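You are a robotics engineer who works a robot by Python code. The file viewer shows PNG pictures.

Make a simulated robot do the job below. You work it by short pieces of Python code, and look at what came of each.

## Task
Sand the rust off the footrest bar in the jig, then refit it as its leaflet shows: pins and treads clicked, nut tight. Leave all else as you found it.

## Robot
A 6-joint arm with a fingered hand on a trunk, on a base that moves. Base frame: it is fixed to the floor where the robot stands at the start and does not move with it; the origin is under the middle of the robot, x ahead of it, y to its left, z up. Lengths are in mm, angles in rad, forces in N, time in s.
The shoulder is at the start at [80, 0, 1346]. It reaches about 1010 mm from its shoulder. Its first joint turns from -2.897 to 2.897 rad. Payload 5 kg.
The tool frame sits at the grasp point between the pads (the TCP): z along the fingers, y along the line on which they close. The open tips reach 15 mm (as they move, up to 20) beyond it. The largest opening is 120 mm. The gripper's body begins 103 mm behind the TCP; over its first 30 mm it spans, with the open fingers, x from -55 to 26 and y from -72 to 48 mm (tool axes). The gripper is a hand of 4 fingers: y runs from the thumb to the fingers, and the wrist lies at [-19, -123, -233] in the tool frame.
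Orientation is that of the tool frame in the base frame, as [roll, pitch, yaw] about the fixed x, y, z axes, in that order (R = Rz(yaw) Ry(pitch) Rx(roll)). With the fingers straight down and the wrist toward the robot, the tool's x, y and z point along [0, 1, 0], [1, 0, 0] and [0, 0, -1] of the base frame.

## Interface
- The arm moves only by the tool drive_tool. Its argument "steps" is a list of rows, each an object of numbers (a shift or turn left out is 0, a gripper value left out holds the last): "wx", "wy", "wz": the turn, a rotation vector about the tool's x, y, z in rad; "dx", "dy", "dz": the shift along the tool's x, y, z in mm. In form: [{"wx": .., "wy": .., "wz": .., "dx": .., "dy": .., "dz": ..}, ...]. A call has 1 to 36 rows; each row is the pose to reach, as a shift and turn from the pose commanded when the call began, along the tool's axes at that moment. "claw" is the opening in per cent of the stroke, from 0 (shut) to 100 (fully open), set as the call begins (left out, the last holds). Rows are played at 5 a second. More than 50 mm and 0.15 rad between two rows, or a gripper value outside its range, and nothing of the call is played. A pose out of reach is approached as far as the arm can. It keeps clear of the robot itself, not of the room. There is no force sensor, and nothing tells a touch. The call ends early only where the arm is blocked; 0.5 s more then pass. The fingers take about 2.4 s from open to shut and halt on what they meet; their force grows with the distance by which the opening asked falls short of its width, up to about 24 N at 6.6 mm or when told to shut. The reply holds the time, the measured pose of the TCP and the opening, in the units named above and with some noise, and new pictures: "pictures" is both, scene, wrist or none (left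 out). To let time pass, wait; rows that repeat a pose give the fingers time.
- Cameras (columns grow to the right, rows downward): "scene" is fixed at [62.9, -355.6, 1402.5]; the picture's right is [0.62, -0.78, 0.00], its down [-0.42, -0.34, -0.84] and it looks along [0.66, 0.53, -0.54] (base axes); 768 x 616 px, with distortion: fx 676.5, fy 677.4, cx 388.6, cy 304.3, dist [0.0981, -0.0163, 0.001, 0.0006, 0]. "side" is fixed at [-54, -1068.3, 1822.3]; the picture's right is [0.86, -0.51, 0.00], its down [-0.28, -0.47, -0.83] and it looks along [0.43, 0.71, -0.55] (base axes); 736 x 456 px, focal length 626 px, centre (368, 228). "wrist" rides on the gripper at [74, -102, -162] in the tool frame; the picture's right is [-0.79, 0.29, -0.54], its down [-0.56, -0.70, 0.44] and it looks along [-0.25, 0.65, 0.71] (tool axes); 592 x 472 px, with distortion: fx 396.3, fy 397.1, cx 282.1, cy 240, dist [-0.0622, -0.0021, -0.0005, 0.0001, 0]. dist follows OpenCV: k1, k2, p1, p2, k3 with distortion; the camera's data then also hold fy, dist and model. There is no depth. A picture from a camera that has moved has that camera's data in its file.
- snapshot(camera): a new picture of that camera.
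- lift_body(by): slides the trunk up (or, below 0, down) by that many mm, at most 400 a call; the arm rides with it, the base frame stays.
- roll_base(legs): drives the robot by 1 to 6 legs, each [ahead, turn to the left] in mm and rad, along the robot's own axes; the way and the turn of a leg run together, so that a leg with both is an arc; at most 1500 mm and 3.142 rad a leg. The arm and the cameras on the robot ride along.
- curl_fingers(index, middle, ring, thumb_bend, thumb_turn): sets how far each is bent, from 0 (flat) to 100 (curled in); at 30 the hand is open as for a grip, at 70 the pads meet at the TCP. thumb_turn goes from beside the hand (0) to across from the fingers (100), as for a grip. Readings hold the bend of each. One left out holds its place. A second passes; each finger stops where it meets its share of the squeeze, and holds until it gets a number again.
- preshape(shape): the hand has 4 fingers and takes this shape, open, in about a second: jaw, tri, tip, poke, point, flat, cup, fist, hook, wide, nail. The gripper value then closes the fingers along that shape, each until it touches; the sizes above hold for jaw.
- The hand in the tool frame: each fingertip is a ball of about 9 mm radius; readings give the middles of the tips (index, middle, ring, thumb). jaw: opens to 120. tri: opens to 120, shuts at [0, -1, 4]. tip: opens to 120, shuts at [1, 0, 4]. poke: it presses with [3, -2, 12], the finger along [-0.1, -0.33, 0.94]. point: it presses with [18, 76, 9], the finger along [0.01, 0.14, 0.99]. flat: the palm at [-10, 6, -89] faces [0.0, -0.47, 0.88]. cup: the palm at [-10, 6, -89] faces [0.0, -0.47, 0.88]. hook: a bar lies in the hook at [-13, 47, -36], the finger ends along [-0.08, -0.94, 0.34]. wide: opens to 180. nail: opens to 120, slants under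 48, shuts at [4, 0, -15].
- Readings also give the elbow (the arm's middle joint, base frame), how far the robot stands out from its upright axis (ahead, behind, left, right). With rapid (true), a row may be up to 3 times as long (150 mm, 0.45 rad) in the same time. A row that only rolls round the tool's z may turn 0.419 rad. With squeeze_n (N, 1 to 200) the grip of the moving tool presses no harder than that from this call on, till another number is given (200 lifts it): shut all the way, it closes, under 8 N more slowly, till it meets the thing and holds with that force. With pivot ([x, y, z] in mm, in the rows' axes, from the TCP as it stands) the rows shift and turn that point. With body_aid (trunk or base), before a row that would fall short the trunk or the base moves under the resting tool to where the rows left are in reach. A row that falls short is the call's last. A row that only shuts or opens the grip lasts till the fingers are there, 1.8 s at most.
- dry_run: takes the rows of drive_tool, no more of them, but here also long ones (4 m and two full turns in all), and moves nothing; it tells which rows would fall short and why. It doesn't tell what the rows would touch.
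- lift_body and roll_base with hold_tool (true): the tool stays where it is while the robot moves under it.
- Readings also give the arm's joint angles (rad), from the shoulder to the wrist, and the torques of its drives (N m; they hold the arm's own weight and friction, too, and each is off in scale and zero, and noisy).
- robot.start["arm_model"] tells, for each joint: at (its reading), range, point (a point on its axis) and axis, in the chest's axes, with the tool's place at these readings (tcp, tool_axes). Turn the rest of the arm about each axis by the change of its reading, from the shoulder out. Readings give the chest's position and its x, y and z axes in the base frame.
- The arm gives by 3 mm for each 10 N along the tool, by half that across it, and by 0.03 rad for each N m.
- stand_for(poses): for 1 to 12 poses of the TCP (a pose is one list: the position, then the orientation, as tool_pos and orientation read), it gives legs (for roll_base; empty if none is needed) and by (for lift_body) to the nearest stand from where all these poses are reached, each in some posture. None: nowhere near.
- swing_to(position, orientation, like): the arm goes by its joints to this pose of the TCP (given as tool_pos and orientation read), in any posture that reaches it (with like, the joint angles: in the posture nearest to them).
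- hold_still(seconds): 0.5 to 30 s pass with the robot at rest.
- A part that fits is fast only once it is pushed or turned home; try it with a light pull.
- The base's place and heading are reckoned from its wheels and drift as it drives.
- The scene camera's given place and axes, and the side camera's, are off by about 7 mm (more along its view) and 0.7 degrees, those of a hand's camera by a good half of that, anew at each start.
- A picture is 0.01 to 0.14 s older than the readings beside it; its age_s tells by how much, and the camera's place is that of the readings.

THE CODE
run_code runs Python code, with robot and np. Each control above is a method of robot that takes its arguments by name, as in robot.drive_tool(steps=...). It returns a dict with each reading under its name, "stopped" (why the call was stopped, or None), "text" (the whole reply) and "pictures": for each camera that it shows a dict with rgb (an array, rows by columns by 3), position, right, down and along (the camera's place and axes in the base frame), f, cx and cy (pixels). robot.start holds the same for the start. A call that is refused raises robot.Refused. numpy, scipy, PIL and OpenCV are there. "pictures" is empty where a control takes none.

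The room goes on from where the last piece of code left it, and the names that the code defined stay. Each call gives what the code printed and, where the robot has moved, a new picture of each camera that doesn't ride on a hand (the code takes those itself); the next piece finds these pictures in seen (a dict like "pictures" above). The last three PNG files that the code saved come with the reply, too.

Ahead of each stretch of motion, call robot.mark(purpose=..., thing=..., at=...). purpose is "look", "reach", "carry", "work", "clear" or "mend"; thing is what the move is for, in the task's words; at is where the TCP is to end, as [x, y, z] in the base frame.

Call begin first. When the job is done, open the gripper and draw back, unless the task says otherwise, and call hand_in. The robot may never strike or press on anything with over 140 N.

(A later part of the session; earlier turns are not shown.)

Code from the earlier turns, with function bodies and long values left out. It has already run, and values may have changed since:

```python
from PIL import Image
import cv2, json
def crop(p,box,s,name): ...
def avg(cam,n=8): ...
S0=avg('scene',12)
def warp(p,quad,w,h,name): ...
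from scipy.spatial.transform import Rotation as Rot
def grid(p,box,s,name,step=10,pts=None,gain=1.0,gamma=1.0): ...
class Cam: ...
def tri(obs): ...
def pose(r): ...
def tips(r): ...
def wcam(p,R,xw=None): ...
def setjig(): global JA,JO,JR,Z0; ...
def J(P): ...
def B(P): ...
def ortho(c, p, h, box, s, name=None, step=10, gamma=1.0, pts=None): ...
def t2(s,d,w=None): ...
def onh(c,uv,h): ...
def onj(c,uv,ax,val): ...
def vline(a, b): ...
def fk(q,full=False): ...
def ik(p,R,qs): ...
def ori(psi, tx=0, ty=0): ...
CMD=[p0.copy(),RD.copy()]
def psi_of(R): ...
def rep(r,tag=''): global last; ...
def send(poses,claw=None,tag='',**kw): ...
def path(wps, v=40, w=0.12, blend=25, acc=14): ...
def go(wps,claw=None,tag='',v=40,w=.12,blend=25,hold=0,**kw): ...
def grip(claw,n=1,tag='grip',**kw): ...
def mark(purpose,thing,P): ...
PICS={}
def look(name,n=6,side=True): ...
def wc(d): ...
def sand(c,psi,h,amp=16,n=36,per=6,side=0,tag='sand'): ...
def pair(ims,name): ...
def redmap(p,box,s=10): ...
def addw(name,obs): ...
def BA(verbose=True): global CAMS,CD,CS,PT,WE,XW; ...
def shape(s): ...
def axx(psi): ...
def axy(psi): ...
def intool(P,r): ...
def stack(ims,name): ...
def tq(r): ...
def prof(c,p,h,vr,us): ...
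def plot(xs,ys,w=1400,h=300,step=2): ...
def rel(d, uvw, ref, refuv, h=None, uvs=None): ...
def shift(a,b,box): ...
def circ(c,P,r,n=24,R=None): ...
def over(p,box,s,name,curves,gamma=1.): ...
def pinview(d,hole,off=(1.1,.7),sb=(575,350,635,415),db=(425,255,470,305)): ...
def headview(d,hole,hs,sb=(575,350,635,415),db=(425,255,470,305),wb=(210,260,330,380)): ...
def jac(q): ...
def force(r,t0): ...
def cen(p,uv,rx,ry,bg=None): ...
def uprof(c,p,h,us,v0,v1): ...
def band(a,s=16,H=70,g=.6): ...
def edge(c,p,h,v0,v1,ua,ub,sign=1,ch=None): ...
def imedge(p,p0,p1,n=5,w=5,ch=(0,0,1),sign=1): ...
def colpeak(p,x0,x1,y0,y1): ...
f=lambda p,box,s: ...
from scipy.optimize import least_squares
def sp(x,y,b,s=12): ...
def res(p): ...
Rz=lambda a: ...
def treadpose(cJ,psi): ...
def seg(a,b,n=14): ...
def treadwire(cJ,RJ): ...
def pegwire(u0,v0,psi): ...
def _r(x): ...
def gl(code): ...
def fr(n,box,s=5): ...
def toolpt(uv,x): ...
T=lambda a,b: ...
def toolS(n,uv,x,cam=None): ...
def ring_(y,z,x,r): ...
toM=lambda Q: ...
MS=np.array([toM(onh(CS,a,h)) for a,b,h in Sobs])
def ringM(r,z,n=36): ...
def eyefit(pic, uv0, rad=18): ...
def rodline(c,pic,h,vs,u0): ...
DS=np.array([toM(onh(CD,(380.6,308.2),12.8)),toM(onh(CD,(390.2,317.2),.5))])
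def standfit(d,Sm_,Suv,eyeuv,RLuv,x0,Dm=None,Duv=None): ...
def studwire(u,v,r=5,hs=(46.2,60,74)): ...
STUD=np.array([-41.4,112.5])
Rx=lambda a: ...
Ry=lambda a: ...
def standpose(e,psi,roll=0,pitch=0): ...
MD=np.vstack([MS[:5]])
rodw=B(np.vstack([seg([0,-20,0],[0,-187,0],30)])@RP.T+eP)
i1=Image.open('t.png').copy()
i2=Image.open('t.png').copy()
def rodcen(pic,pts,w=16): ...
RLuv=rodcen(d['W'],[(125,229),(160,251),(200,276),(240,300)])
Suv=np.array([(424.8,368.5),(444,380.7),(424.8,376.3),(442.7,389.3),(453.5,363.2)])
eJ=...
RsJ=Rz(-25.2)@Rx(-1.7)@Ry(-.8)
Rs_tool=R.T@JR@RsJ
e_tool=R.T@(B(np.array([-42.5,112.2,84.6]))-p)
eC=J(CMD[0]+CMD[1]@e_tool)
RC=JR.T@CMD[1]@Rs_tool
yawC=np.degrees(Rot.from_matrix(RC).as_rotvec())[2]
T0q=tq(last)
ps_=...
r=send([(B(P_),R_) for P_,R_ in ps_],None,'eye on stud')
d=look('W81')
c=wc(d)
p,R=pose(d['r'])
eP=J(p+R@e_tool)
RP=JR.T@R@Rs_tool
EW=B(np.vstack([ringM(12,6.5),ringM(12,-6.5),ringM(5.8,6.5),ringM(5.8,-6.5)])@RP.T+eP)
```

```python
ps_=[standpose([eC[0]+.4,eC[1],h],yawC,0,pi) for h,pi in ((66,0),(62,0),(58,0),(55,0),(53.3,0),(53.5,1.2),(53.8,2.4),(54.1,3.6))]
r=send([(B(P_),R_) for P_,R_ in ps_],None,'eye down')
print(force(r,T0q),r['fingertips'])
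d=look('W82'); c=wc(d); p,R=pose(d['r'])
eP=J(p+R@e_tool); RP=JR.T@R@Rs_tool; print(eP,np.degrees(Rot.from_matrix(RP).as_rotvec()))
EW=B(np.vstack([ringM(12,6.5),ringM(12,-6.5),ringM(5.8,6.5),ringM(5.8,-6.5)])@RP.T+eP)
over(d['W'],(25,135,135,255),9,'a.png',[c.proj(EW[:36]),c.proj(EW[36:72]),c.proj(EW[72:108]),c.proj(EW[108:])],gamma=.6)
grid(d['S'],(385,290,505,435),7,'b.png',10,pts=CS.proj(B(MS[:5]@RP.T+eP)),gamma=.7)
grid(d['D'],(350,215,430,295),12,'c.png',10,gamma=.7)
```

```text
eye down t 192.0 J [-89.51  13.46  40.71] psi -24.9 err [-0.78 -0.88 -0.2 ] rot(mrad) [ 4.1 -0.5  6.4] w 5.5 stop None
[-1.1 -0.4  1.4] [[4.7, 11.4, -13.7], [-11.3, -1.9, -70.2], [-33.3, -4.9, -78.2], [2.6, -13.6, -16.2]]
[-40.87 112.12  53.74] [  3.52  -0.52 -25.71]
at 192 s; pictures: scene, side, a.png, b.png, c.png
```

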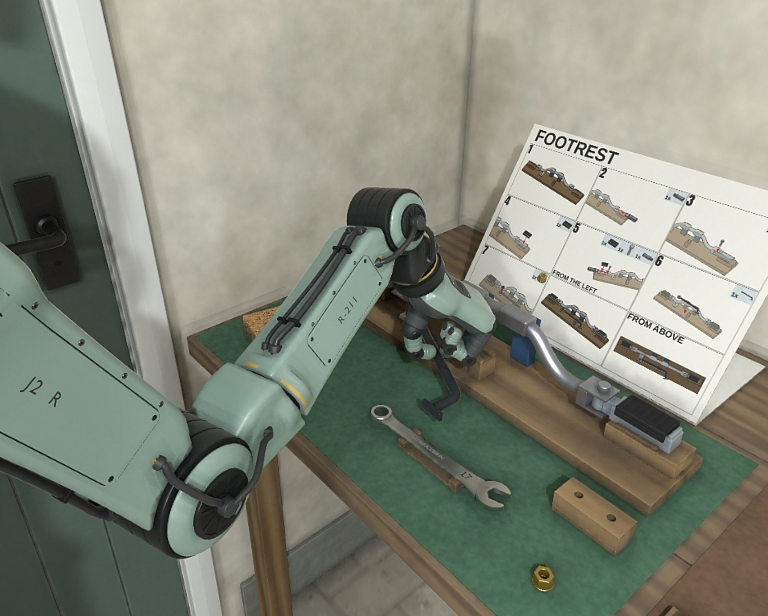

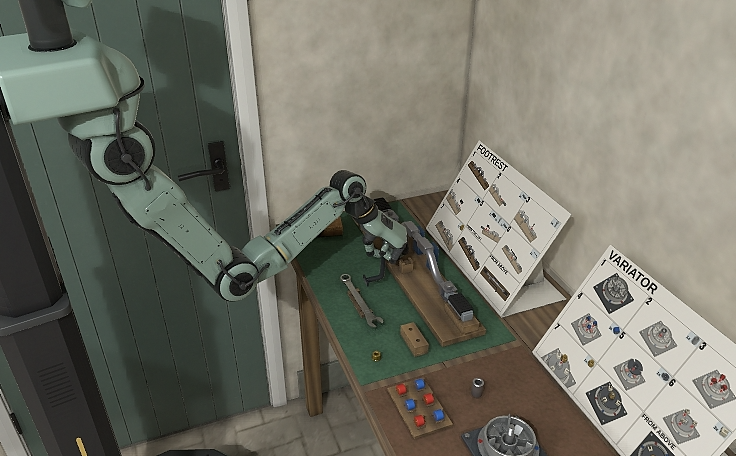

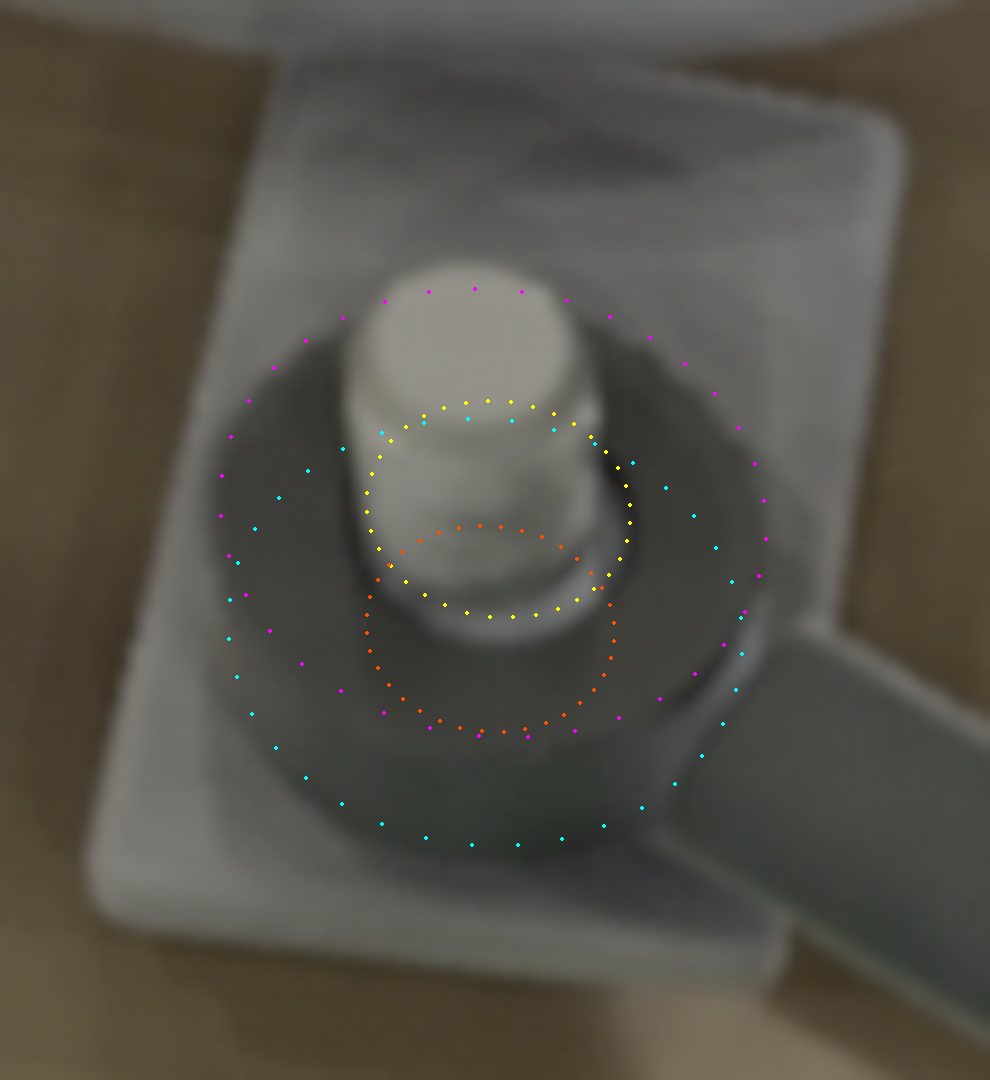

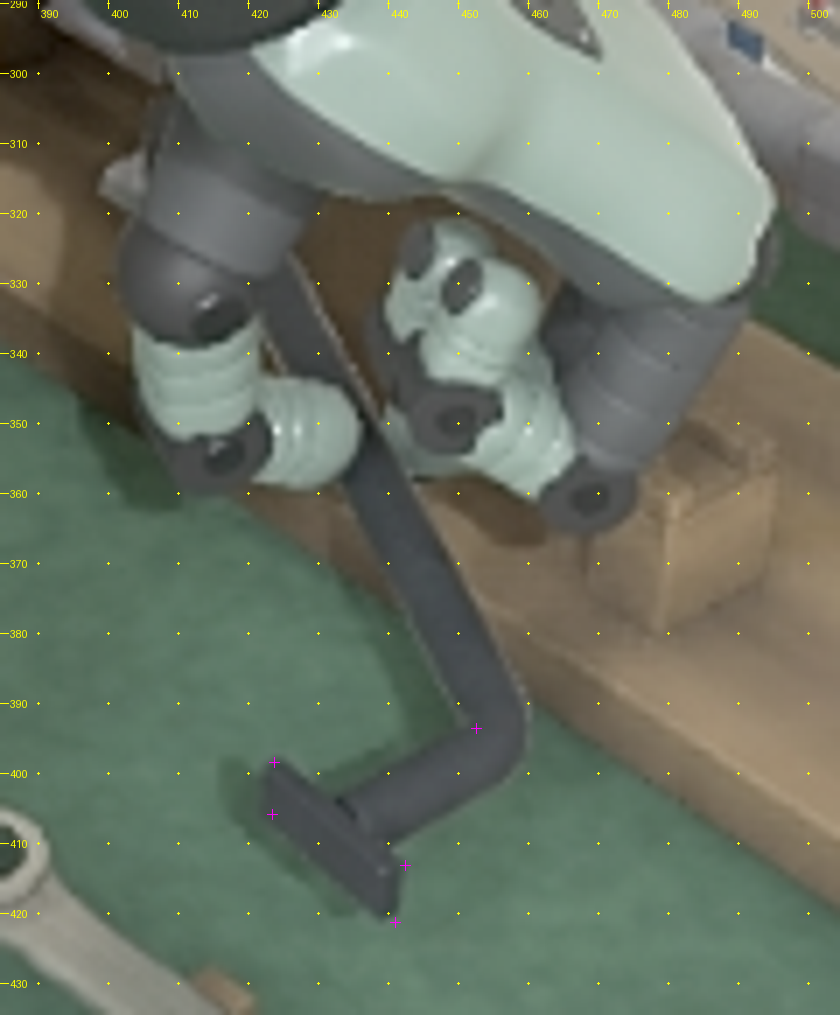

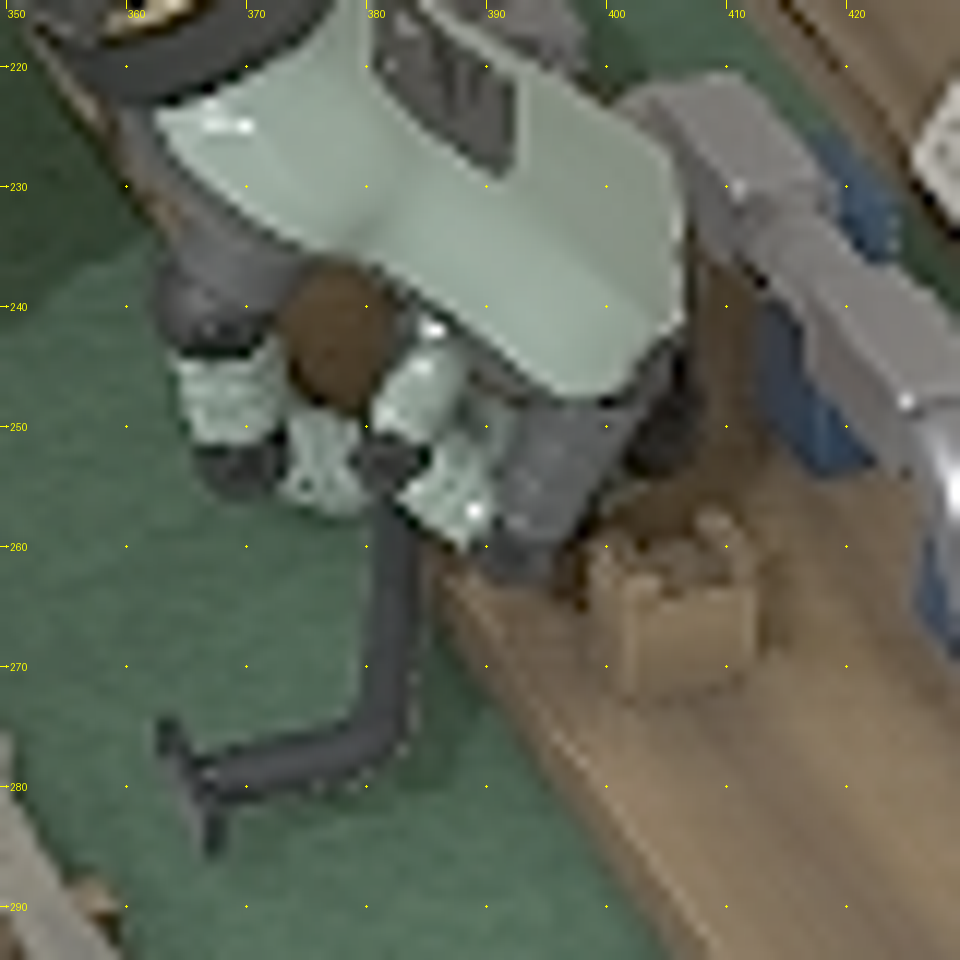

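```python
print('index PIP',[toolS('W82',(404,250),x,CD) for x in (-6,0,4)],[toolS('W79',(403.5,237),x,CD) for x in (-6,0,4)])
print('ring PIP',toolS('W82',(468.5,360.5),-43),'thumb IP',toolS('W82',(416,355),-8),'thumb MP',toolS('W82',(414,334.5),-10))
# bar: hump geometry from the last hand pictures
c=wc(PICS['W79']); c2=wc(PICS['W65'])
print('pad L near-top corner (+v)',J(tri([(c,(216,143)),(CS,(453.7,287.3))])))
print('pad L near-top (-v)',J(tri([(c2,(302,41)),(CS,(477.7,297.5)),(CD,(411,230.4))])))
print('pad L near-bottom (-v)',J(tri([(c2,(286,67)),(CS,(477,309))])))
ims=[ortho(c,PICS['W79']['W'],97,(-40,40,-40,130),6,None,10,gamma=.7),ortho(CS,S0,97,(-40,40,-40,130),6,None,10,gamma=.7)]
stack(ims,'a.png')
ims=[ortho(CS,PICS['W64']['S'],52,(-75,-5,-60,10),9,None,10,gamma=.7),ortho(CD,PICS['W64']['D'],52,(-75,-5,-60,10),9,None,10,gamma=.7)]
pair(ims,'b.png')
print([ (n,np.round(wc(PICS[n]).proj(B(np.array([-40,-25,50.]))))) for n in PICS if 0<wc(PICS[n]).proj(B(np.array([-40,-25,50.])))[0]<290 and 0<wc(PICS[n]).proj(B(np.array([-40,-25,50.])))[1]<470])
```

```text
index PIP [array([ 47.9, -48.2]), array([ 48.7, -42.9]), array([ 49.2, -39.4])] [array([ 46.8, -44. ]), array([ 47.4, -39.9]), array([ 47.9, -37.1])]
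ring PIP [ 20.9 -37.5] thumb IP [-37.3 -19.1] thumb MP [-49.2 -56.8]
pad L near-top corner (+v) [-13.13  58.79 108.6 ]
pad L near-top (-v) [ -9.07  17.6  108.24]
pad L near-bottom (-v) [-10.5   15.91  90.33]
[('W6', array([164., 131.])), ('W18', array([ 3., 22.])), ('W28', array([261.,  20.])), ('W31', array([259.,  22.])), ('W73', array([281., 174.]))]
at 192 s; pictures: a.png, b.png
```

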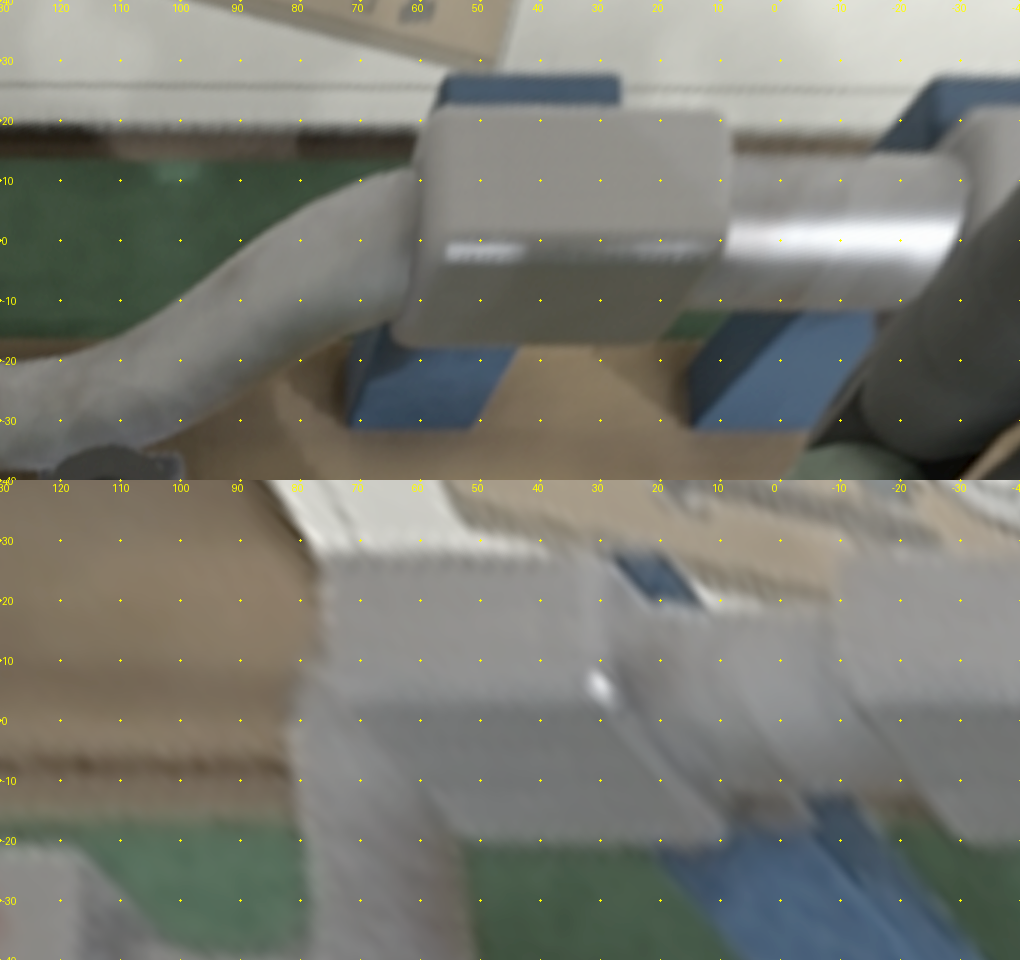

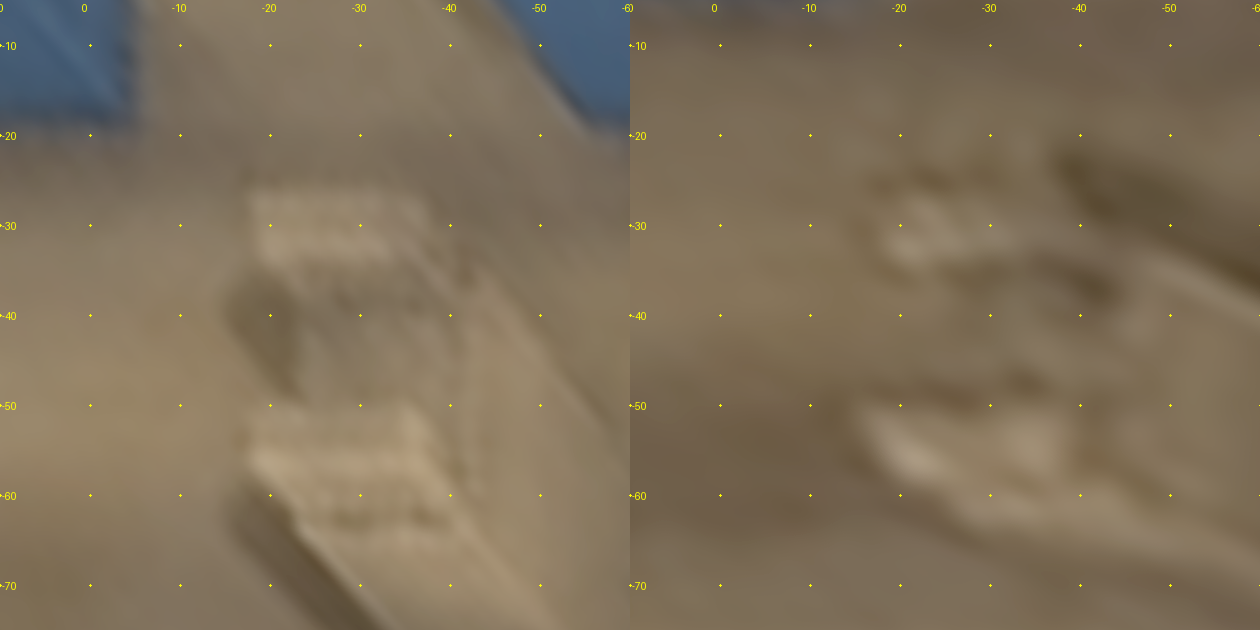

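```python
mark('reach','side stand',[-80,10,30])
ps_=[standpose([eC[0]+.4,eC[1],h],yawC,0,pi) for h,pi in ((54.0,4.3),(54.0,5.0))]
r=send([(B(P_),R_) for P_,R_ in ps_],None,'ease')
print(force(r,T0q),r['fingertips'])
r=grip(21,1)
d=look('W83'); c=wc(d); p,R=pose(d['r'])
grid(d['W'],(25,135,335,395),4,'a.png',20,gamma=.6)
grid(d['S'],(385,290,505,445),7,'b.png',10,gamma=.7)
grid(d['D'],(350,225,430,305),12,'c.png',10,gamma=.7)
```

```text
ease t 192.7 J [-88.75  13.79  39.01] psi -24.7 err [-0.18 -0.87  0.88] rot(mrad) [-2.9 -1.3  4.5] w 5.5 stop None
[-0.9 -0.8  0.6] [[4.7, 11.4, -13.7], [-11.3, -1.9, -70.2], [-33.3, -4.9, -78.2], [2.6, -13.6, -16.2]]
grip t 194.2 J [-88.85  14.39  38.21] psi -24.7 err [-0.28 -0.28  0.08] rot(mrad) [-4.9 -2.3  4.6] w 24.2 stop None
 tips [[4.3, 22.5, -14.3], [-10.5, -5.3, -55.0], [-32.8, -9.1, -65.0], [3.5, -22.6, -16.0]] bend [71.0, 93.0, 95.0, 48.0, 100.0]
at 194 s; pictures: scene, side, a.png, b.png, c.png
```

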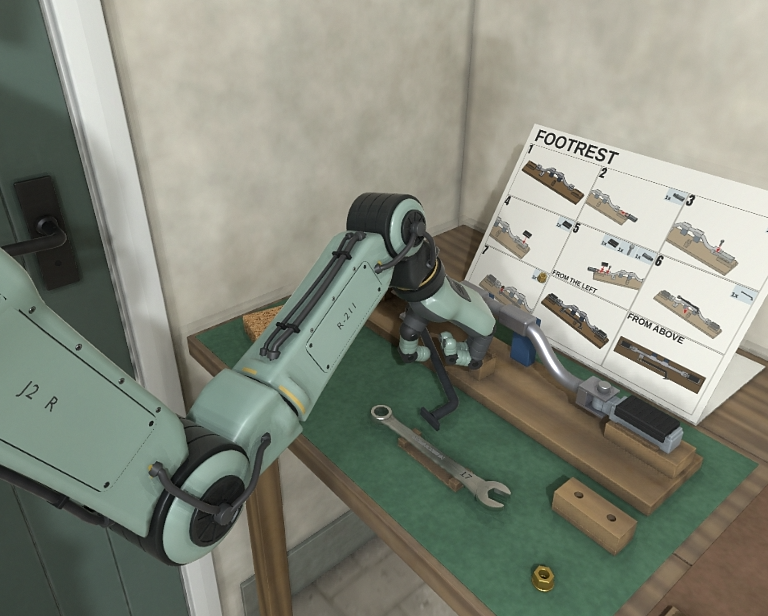

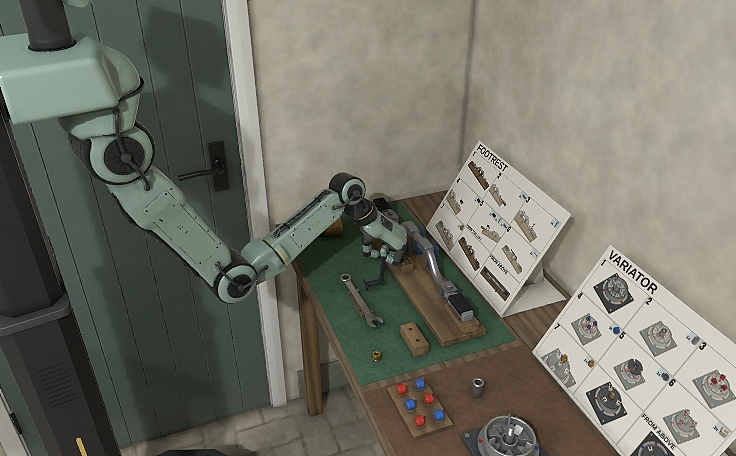

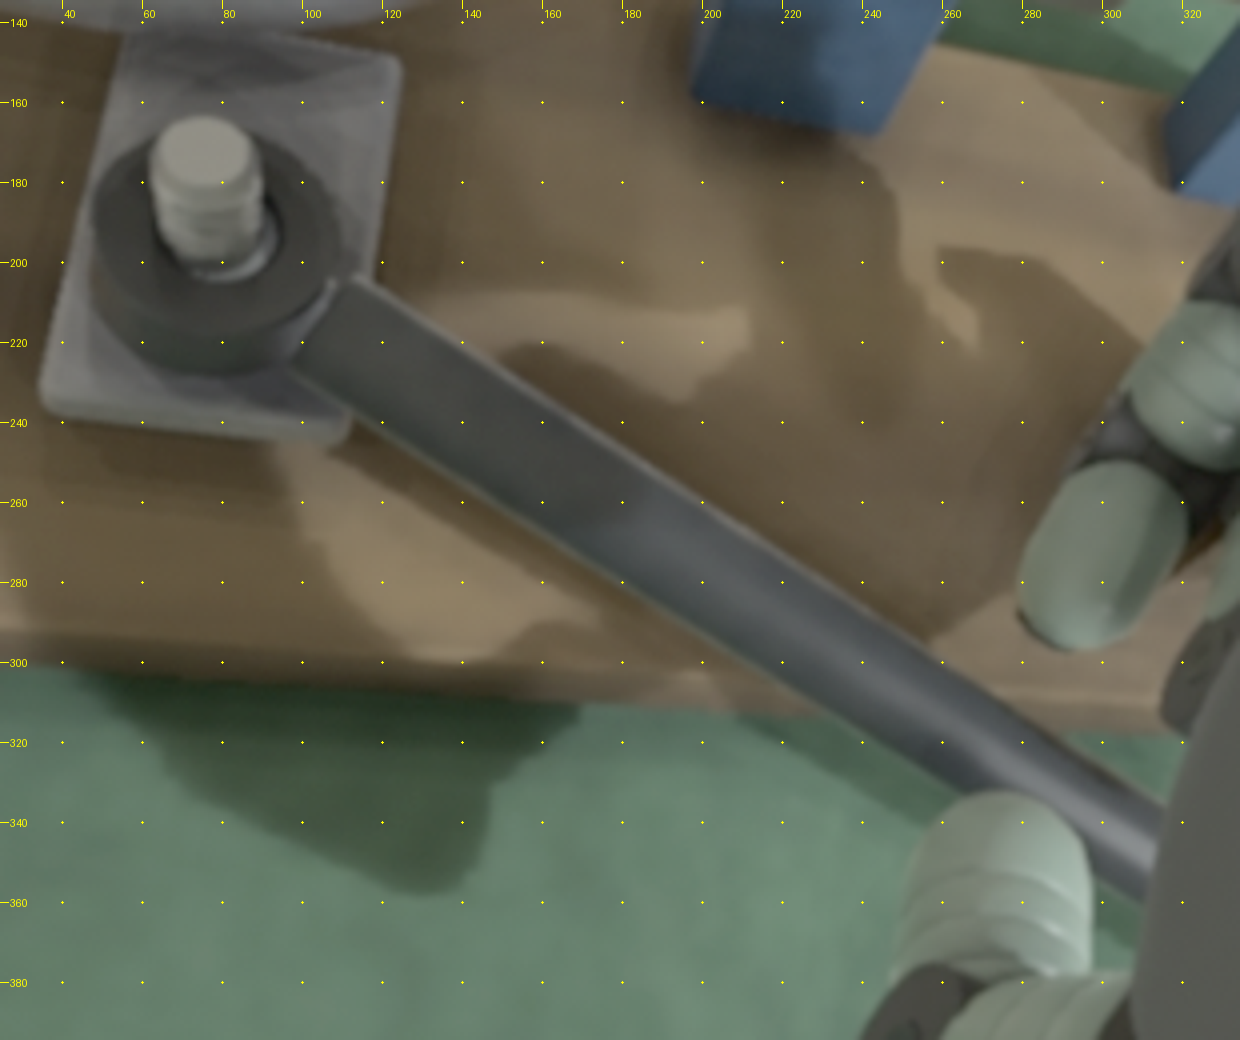

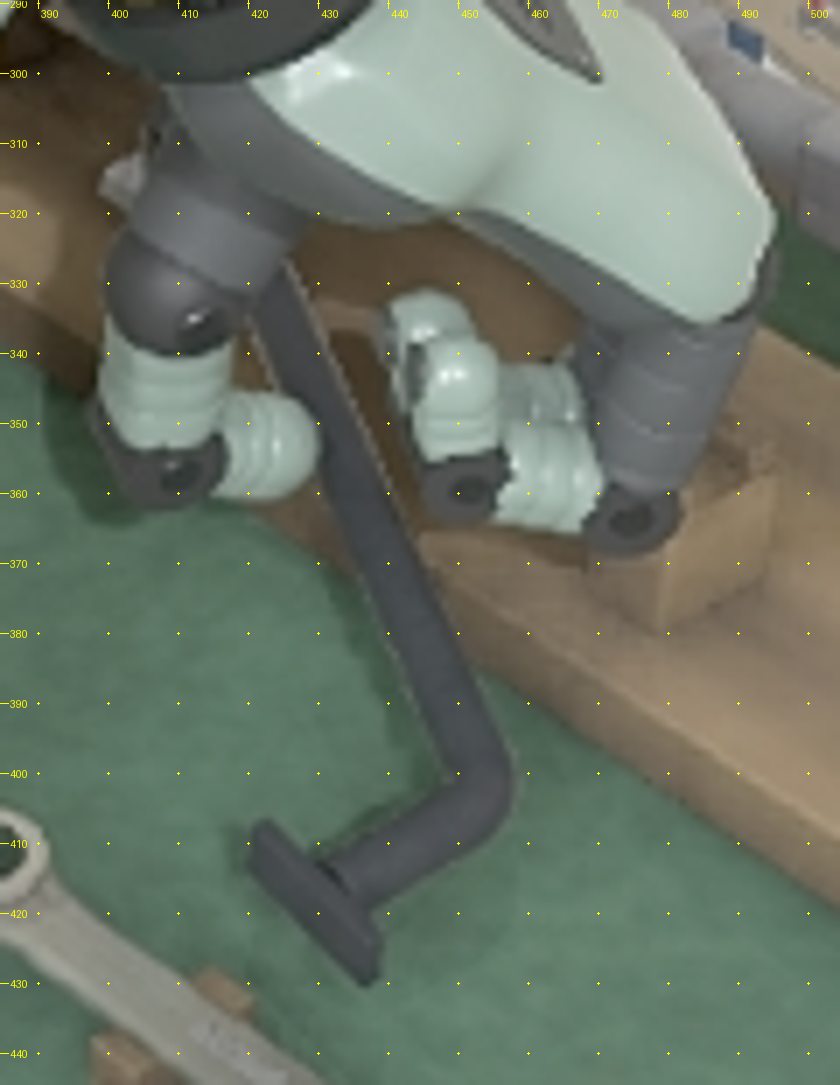

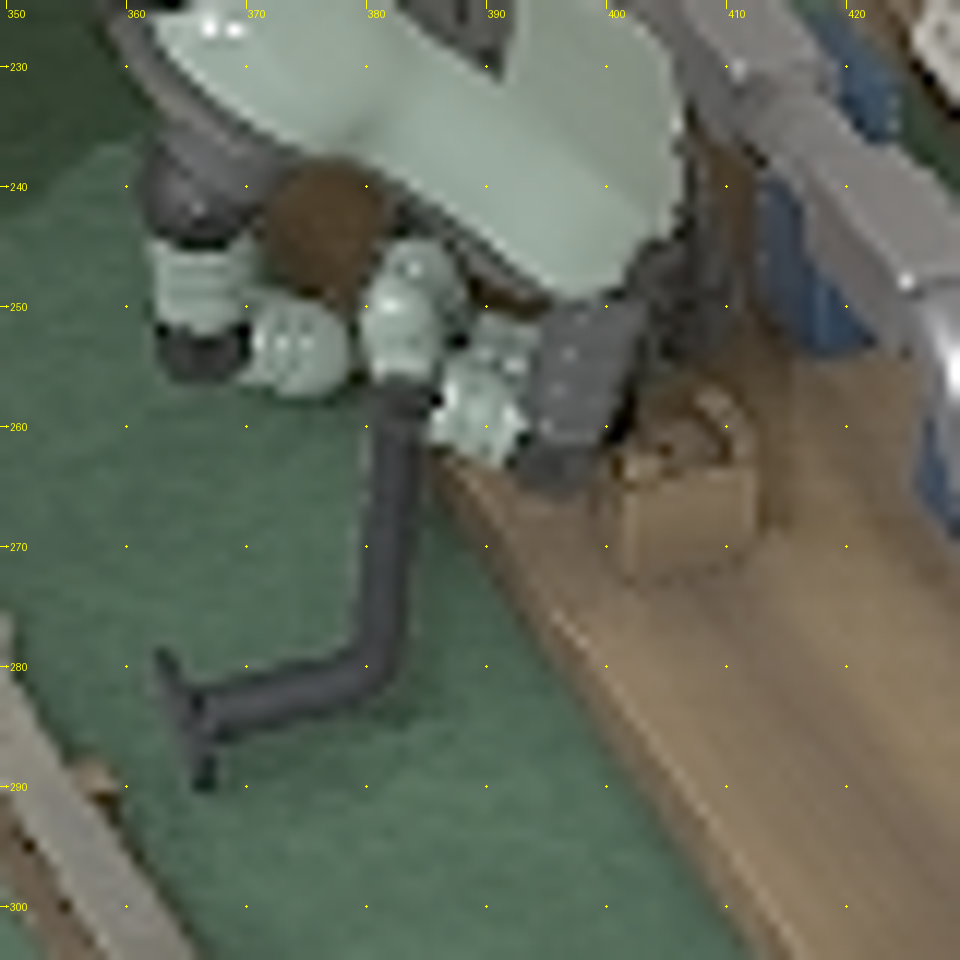

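```python
d=PICS['W83']; c=wc(d)
def rodcen2(pic,pts):
    from scipy.ndimage import gaussian_filter1d as gf
    out=[]
    for q in pts:
        q=np.array(q,float); t=np.array([.84,.54]); nn=np.array([-.54,.84])
        S_,N_=np.meshgrid(np.arange(-3,3.1,.5),np.arange(-20,20,.1)); uv=(q+S_[...,None]*t+N_[...,None]*nn).astype(np.float32)
        im=cv2.remap(pic['rgb'].astype(np.float32),uv[...,0],uv[...,1],cv2.INTER_CUBIC).mean(1); g=gf(np.gradient((im[:,0]-im[:,2])/(im.sum(1)+20)),6); n0=N_[:,0]
        a=n0[:200][g[:200].argmin()]; b=n0[200:][g[200:].argmax()]; out.append(q+nn*(a+b)/2); print(round(a,1),round(b,1),end='; ')
    return np.array(out)
RLuv=rodcen2(d['W'],[(135,237),(160,253),(185,269),(210,285)])
Suv=np.array([(421.3,407),(439.2,423.5),(420.2,412.7),(437,430.3),(449.5,401)])
def standfit2(d,Sm_,Suv,RLuv,e0,x0,Dm,Duv):
    c=wc(d); mk=lambda x:Rz(x[2])@Rx(x[1])@Ry(x[0])
    def rr(x):
        R=mk(x); W_=lambda M,o=0:B(np.array(M)@R.T+x[3:6]+o)
        L=c.proj(W_([[0,-20,0],[0,-80,0]])); t=(L[1]-L[0])/np.linalg.norm(L[1]-L[0])
        return np.concatenate([((CS.proj(W_(Sm_,x[6:9]))-Suv)/.6).ravel(),x[6:9]/.8,(x[3:6]-e0)/.8,((RLuv-L[0])@[-t[1],t[0]])/.7,((CD.proj(W_(Dm,x[6:9]))-Duv)/.6).ravel()])
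    s_=least_squares(rr,x0); print('\nroll,pitch,yaw',s_.x[:3],'eye',s_.x[3:6],'sd',np.sqrt(np.diag(np.linalg.inv(s_.jac.T@s_.jac)))[:6]); print(np.round(s_.fun,1))
    return s_.x[3:6],mk(s_.x),s_.x[:3]
eJ,RsJ,ang=standfit2(d,MS[:5],Suv,RLuv,np.array([-42,112,54.]),np.r_[-3,8,-25,-42,112,54,0,0,0],DS,np.array([(362.9,279),(366.7,290)]))
Q=eJ+RsJ@[0,-109,0]; print('pinch point',Q)
p,R=pose(d['r']); print('in tool',R.T@(B(Q)-p))
```

```text
-17.3 13.9; -17.3 13.7; -17.0 13.4; -16.5 13.2; 
roll,pitch,yaw [  1.31   8.1  -26.34] eye [-41.66 112.    54.28] sd [1.62 0.52 0.28 0.52 0.67 0.74]
[-0.5 -0.9 -0.1 -0.9  0.3  1.1  0.5  0.2  0.1  0.9 -0.1  0.3  0.1  0.4  0.   0.4  0.3 -0.1 -0.2 -0.2 -1.2 -0.3  1.1 -0.1]
pinch point [-89.53  15.29  38.92]
in tool [ 0.61 -1.09 -0.49]
at 194 s; pictures: none, as the robot has not moved
```

```python
RT0=JR.T@ori(0)
def rodpose(Qp,yaw,pitch,th,rt=(3.7,-.5,-13.5)):
    R=JR@Rz(yaw)@Rx(pitch)@Ry(-th)@RT0; return B(np.array(Qp,float))-R@np.array(rt,float),R
pc,Rc=CMD[0].copy(),CMD[1].copy()
Qc=Q+np.array([.4,.5,.3])
pT,RTt=rodpose(Qc,-26.3,8.1,38)
rt0=Rc.T@(B(Qc)-pc); print(rt0)
rv=Rot.from_matrix(Rc.T@RTt).as_rotvec(); print(np.degrees(rv))
N=9; ps_=[]
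for i in range(1,N+1):
    a=min(1,i/(N-1)); a=a*a*(3-2*a)*.35+a*.65; b=(i/N)**2
    R=Rc@Rot.from_rotvec(rv*a).as_matrix(); rt=rt0*(1-b)+np.array([3.7,-.5,-13.5])*b; ps_.append((B(Qc)-R@rt,R))
def rows_of(poses):
    p,R=CMD; out=[]
    for P_,Q_ in poses:
        d_=R.T@(P_-p); w=Rot.from_matrix(R.T@Q_).as_rotvec(); out.append(dict(dx=float(d_[0]),dy=float(d_[1]),dz=float(d_[2]),wx=float(w[0]),wy=float(w[1]),wz=float(w[2])))
    return out
fin=[rodpose([-60,8,60],-10,-3,40),rodpose([-42,3.4,60],0,-3,41),rodpose([-42,3.4,53],0,0,41)]
dr=robot.dry_run(steps=rows_of(ps_+fin)); print(dr['text'])
print('elbow now',J(np.array(last['elbow'])),last['joint angles'])
```

```text
[ 0.92 -1.13 -0.83]
[-46.58   0.23   0.86]
every row is in reach
fingertips at the last pose, as now bent (base frame): [[740.0, 30.0, 867.0], [692.0, 23.0, 881.0], [678.0, 3.0, 885.0], [705.0, 35.0, 839.0]]
elbow now [-502.73  -84.63  176.31] [-0.12, 0.351, 0.0, 1.642, -0.241, -1.532, 0.724]
at 194 s; pictures: scene, side
```

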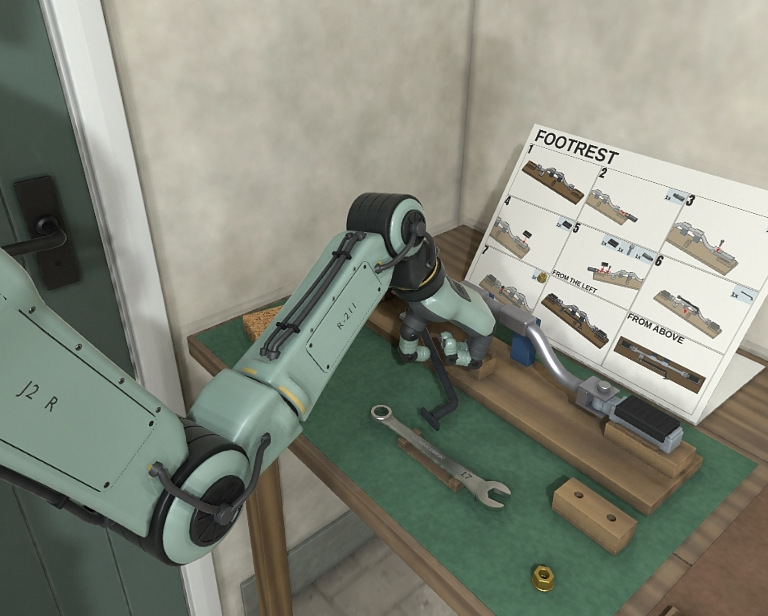

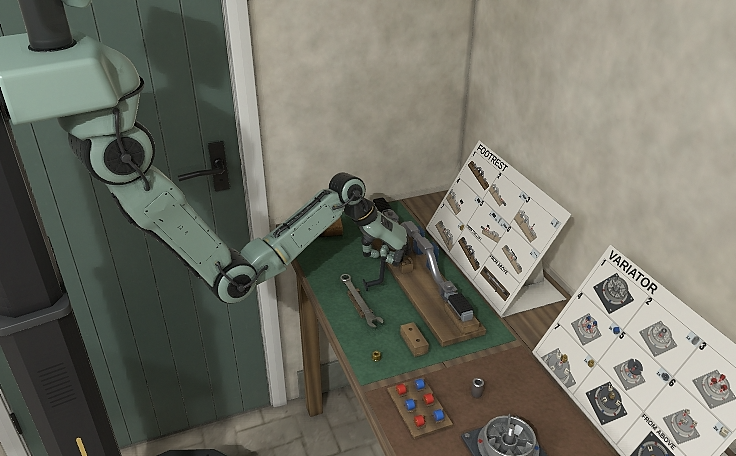

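```python
import inspect
print(len(ps_))
for p,R in ps_:
    print(np.round(J(p),1))
print(np.round(J(CMD[0]),1))
print(last['text'])
```

```text
9
[-88.5  14.6  38. ]
[-88.5  14.5  37.7]
[-88.3  14.4  37. ]
[-88.   14.1  36.1]
[-87.3  13.6  34.9]
[-86.4  12.9  33.7]
[-85.1  12.   32.3]
[-83.6  10.9  30.7]
[-82.3  10.   28.5]
[-88.6  14.7  38.1]
time: 194.2
tool_pos: [679.7, 51.7, 837.6]
orientation: [-2.998, -0.131, 0.953]
gripper_width: 24.2
shape: nail
bend: [71.0, 93.0, 95.0, 48.0, 100.0]
fingertips: [[4.3, 22.5, -14.3], [-10.5, -5.3, -55.0], [-32.8, -9.1, -65.0], [3.5, -22.6, -16.0]]
joint angles: [-0.12, 0.351, 0.0, 1.642, -0.241, -1.532, 0.724]
joint torques: [3.03, 23.04, -1.98, 10.11, -0.79, 1.03, -0.01]
elbow: [255.1, 23.2, 975.7]
joints allow a turn about the tool's z of: [1.047, -2.618]
trunk travel left (down, up): [-625.0, 215.0]
robot x, y, heading: [0.4, 0.4, -0.004]
stands out: [748.0, 296.0, 338.0, 338.0]
chest position: [0.3, 0.6, 1346.2]
chest axes: [[1.0, 0.0, 0.0], [0.0, 1.0, 0.0], [0.0, 0.0, 1.0]]
at 194 s; pictures: none, as the robot has not moved
```

```python
T0q=tq(last)
r=send(ps_,None,'lean')
print(force(last,T0q))
d=look('W84')
from PIL import Image
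Image.fromarray(d['W']['rgb'] if isinstance(d['W'],dict) else d['W']).save('w.png')
print(type(d['W']), type(d['S']))
grid(d['S'],(340,260,560,440),4,'s.png',step=20)
grid(d['D'],(330,180,480,300),6,'d.png',step=20)
```

```text
lean t 196.3 J [-82.92  10.52  27.91] psi -32.6 err [-0.62  0.56 -0.57] rot(mrad) [2.8 1.9 0.2] w 24.2 stop None
[-8.7 -1.7  4.7]
<class 'dict'> <class 'dict'>
at 196 s; pictures: scene, side, w.png, s.png, d.png
```

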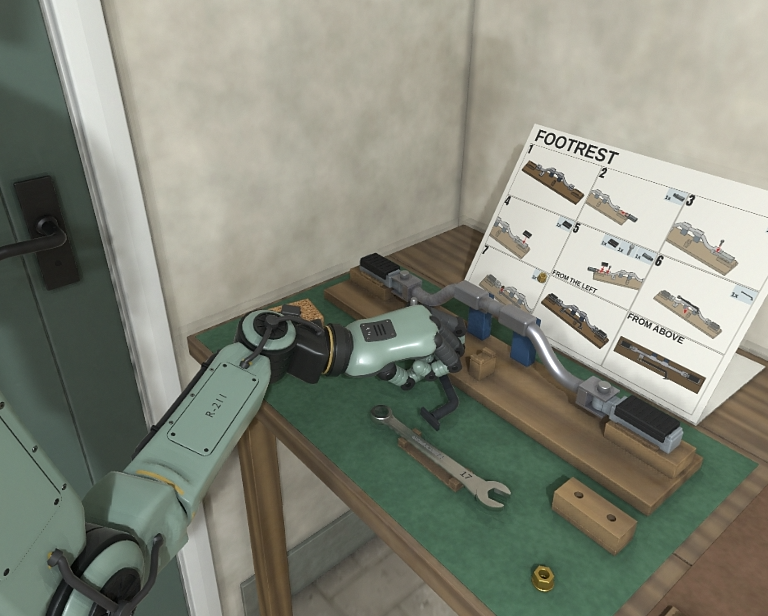

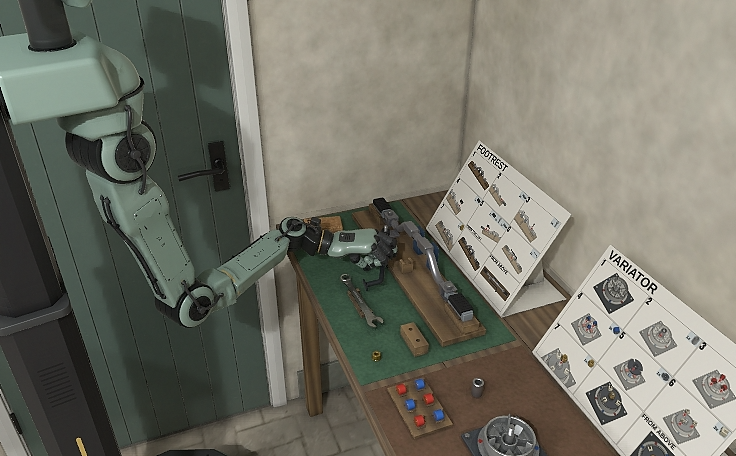

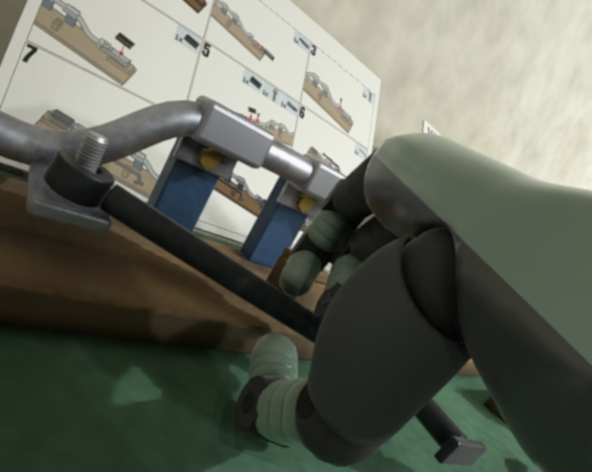

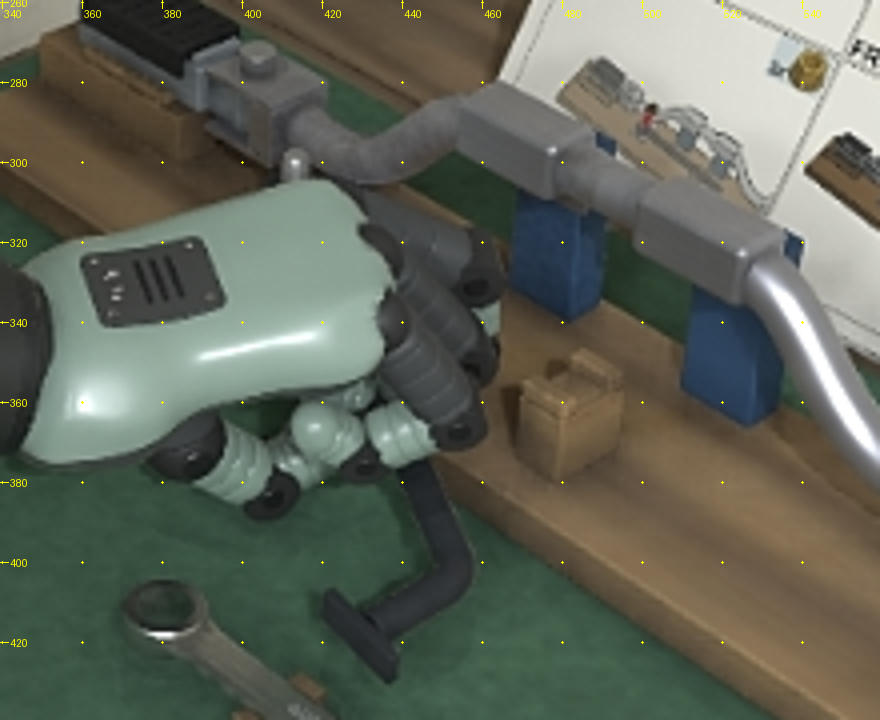

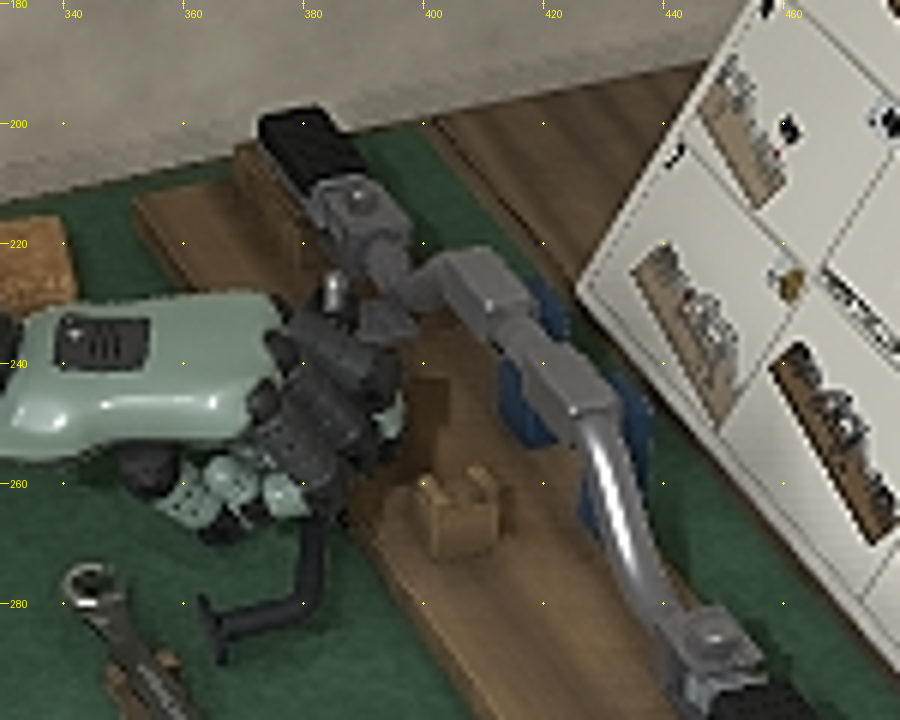

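```python
d=PICS['W84']; c=wc(d)
print(type(c), [a for a in dir(c) if not a.startswith('_')] if not isinstance(c,dict) else c.keys())
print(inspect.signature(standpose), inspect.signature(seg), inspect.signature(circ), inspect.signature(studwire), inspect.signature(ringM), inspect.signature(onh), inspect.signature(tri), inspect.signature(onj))
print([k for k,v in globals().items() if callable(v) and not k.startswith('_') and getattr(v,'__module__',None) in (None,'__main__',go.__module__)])
```

```text
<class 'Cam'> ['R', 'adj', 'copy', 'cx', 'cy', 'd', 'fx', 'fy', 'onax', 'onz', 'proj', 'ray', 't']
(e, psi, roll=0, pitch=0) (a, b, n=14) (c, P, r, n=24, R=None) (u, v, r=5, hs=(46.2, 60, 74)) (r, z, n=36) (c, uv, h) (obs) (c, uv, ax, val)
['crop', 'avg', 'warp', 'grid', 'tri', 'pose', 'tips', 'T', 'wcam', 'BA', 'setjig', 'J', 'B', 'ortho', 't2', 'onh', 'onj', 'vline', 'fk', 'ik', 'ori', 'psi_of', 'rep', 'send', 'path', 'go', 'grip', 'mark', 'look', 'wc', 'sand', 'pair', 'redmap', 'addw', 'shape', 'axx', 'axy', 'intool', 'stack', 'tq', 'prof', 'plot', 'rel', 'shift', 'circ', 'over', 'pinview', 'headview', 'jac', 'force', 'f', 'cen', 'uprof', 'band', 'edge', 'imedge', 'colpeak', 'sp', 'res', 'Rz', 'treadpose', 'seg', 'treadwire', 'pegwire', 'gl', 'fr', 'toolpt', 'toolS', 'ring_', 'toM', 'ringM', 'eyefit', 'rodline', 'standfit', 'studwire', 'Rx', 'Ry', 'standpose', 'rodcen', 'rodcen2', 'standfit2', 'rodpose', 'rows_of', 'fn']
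at 196 s; pictures: none, as the robot has not moved
```

```python
d=PICS['W84']; c=wc(d); r=d['r']
p,R=pose(r)
E=np.array([-41.7,112.0,54.3])
def rodpt(s,yaw,pitch,E=E): return E+Rz(yaw)@Rx(pitch)@np.array([0,-s,0.])
rod=np.array([rodpt(s,-26.3,8.1) for s in np.arange(0,160,10)])
try:
    print(c.proj(B(rod[0])))
except Exception as e: print('err',e)
pin=p+R@np.array([3.7,0,-15.5])
pts=[c.proj(B(x)) for x in rod]
tp=[c.proj(p+R@np.array(t)) for t in r['fingertips']]
print(np.round(tp))
im=Image.fromarray(d['W']['rgb']).crop((0,90,420,472)).resize((420*2+0,382*2),Image.LANCZOS)
from PIL import ImageDraw
a=np.asarray(im).astype(float); a=255*(a/255)**0.6; im=Image.fromarray(a.astype('uint8'))
dr=ImageDraw.Draw(im)
def mk(q,col):
    q=np.ravel(q); x,y=(q[0]+.5)*2,(q[1]+.5-90)*2; dr.ellipse([x-2,y-2,x+2,y+2],fill=col)
for q in pts: mk(q,'yellow')
for q in tp: mk(q,'red')
mk(c.proj(pin),'cyan')
im.save('w.png')
print('rod in tool', np.round(R.T@(B(rodpt(109,-26.3,8.1))-p),1))
```

```text
[ 81.56 181.6 ]
[[298. 276.]
 [368. 308.]
 [422. 336.]
 [276. 353.]]
rod in tool [  2.9   0.3 -13.4]
at 196 s; pictures: w.png
```

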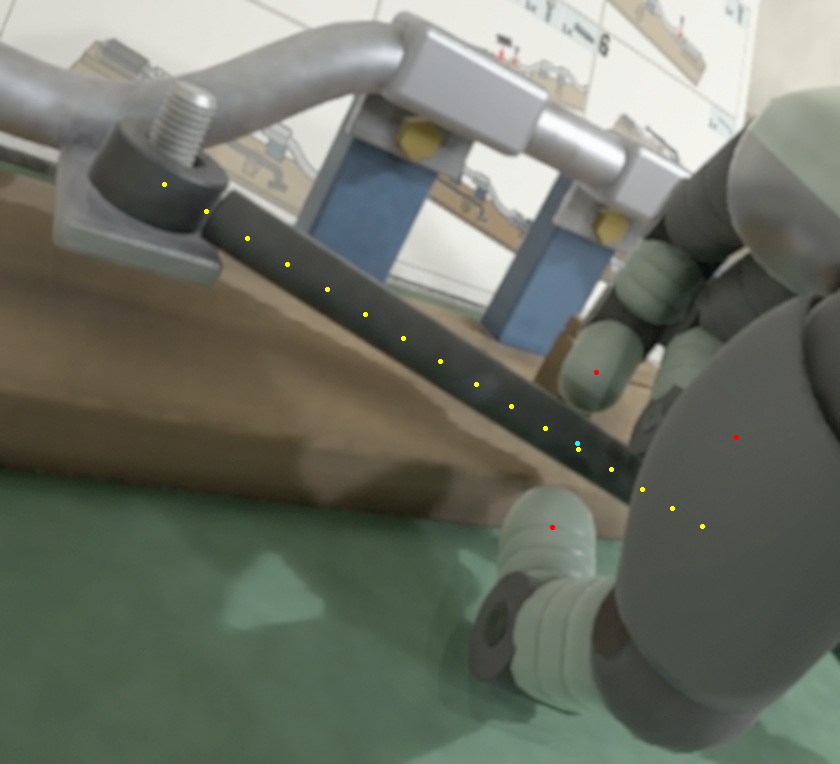

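```python
T0q=tq(last)
r=grip(0,1,squeeze_n=9)
print(last['gripper_width'], last['fingertips'], force(last,T0q))
d=look('W85')
def wshow(d,box=(0,90,420,472),s=2,gamma=.6,name='w.png',pts=()):
    im=Image.fromarray(d['W']['rgb']).crop(box).resize(((box[2]-box[0])*s,(box[3]-box[1])*s),Image.LANCZOS)
    a=np.asarray(im).astype(float); a=255*(a/255)**gamma; im=Image.fromarray(a.astype('uint8'))
    dr=ImageDraw.Draw(im)
    for q,col in pts:
        q=np.ravel(q); x,y=(q[0]+.5-box[0])*s,(q[1]+.5-box[1])*s; dr.ellipse([x-2,y-2,x+2,y+2],fill=col)
    im.save(name)
wshow(d,pts=[(wc(d).proj(B(x)),'yellow') for x in rod])
```

```text
grip t 198.0 J [-82.87  10.23  28.11] psi -32.5 err [-0.57  0.27 -0.37] rot(mrad) [5.8 1.9 0.2] w 6.6 stop None
 tips [[4.8, 9.5, -14.9], [-13.1, -4.4, -63.1], [-32.7, -9.0, -71.7], [3.1, -17.2, -17.3]] bend [75.0, 97.0, 99.0, 48.0, 100.0]
6.6 [[4.8, 9.5, -14.9], [-13.1, -4.4, -63.1], [-32.7, -9.0, -71.7], [3.1, -17.2, -17.3]] [-0.9  0.4  0.1]
at 198 s; pictures: scene, side, w.png
```

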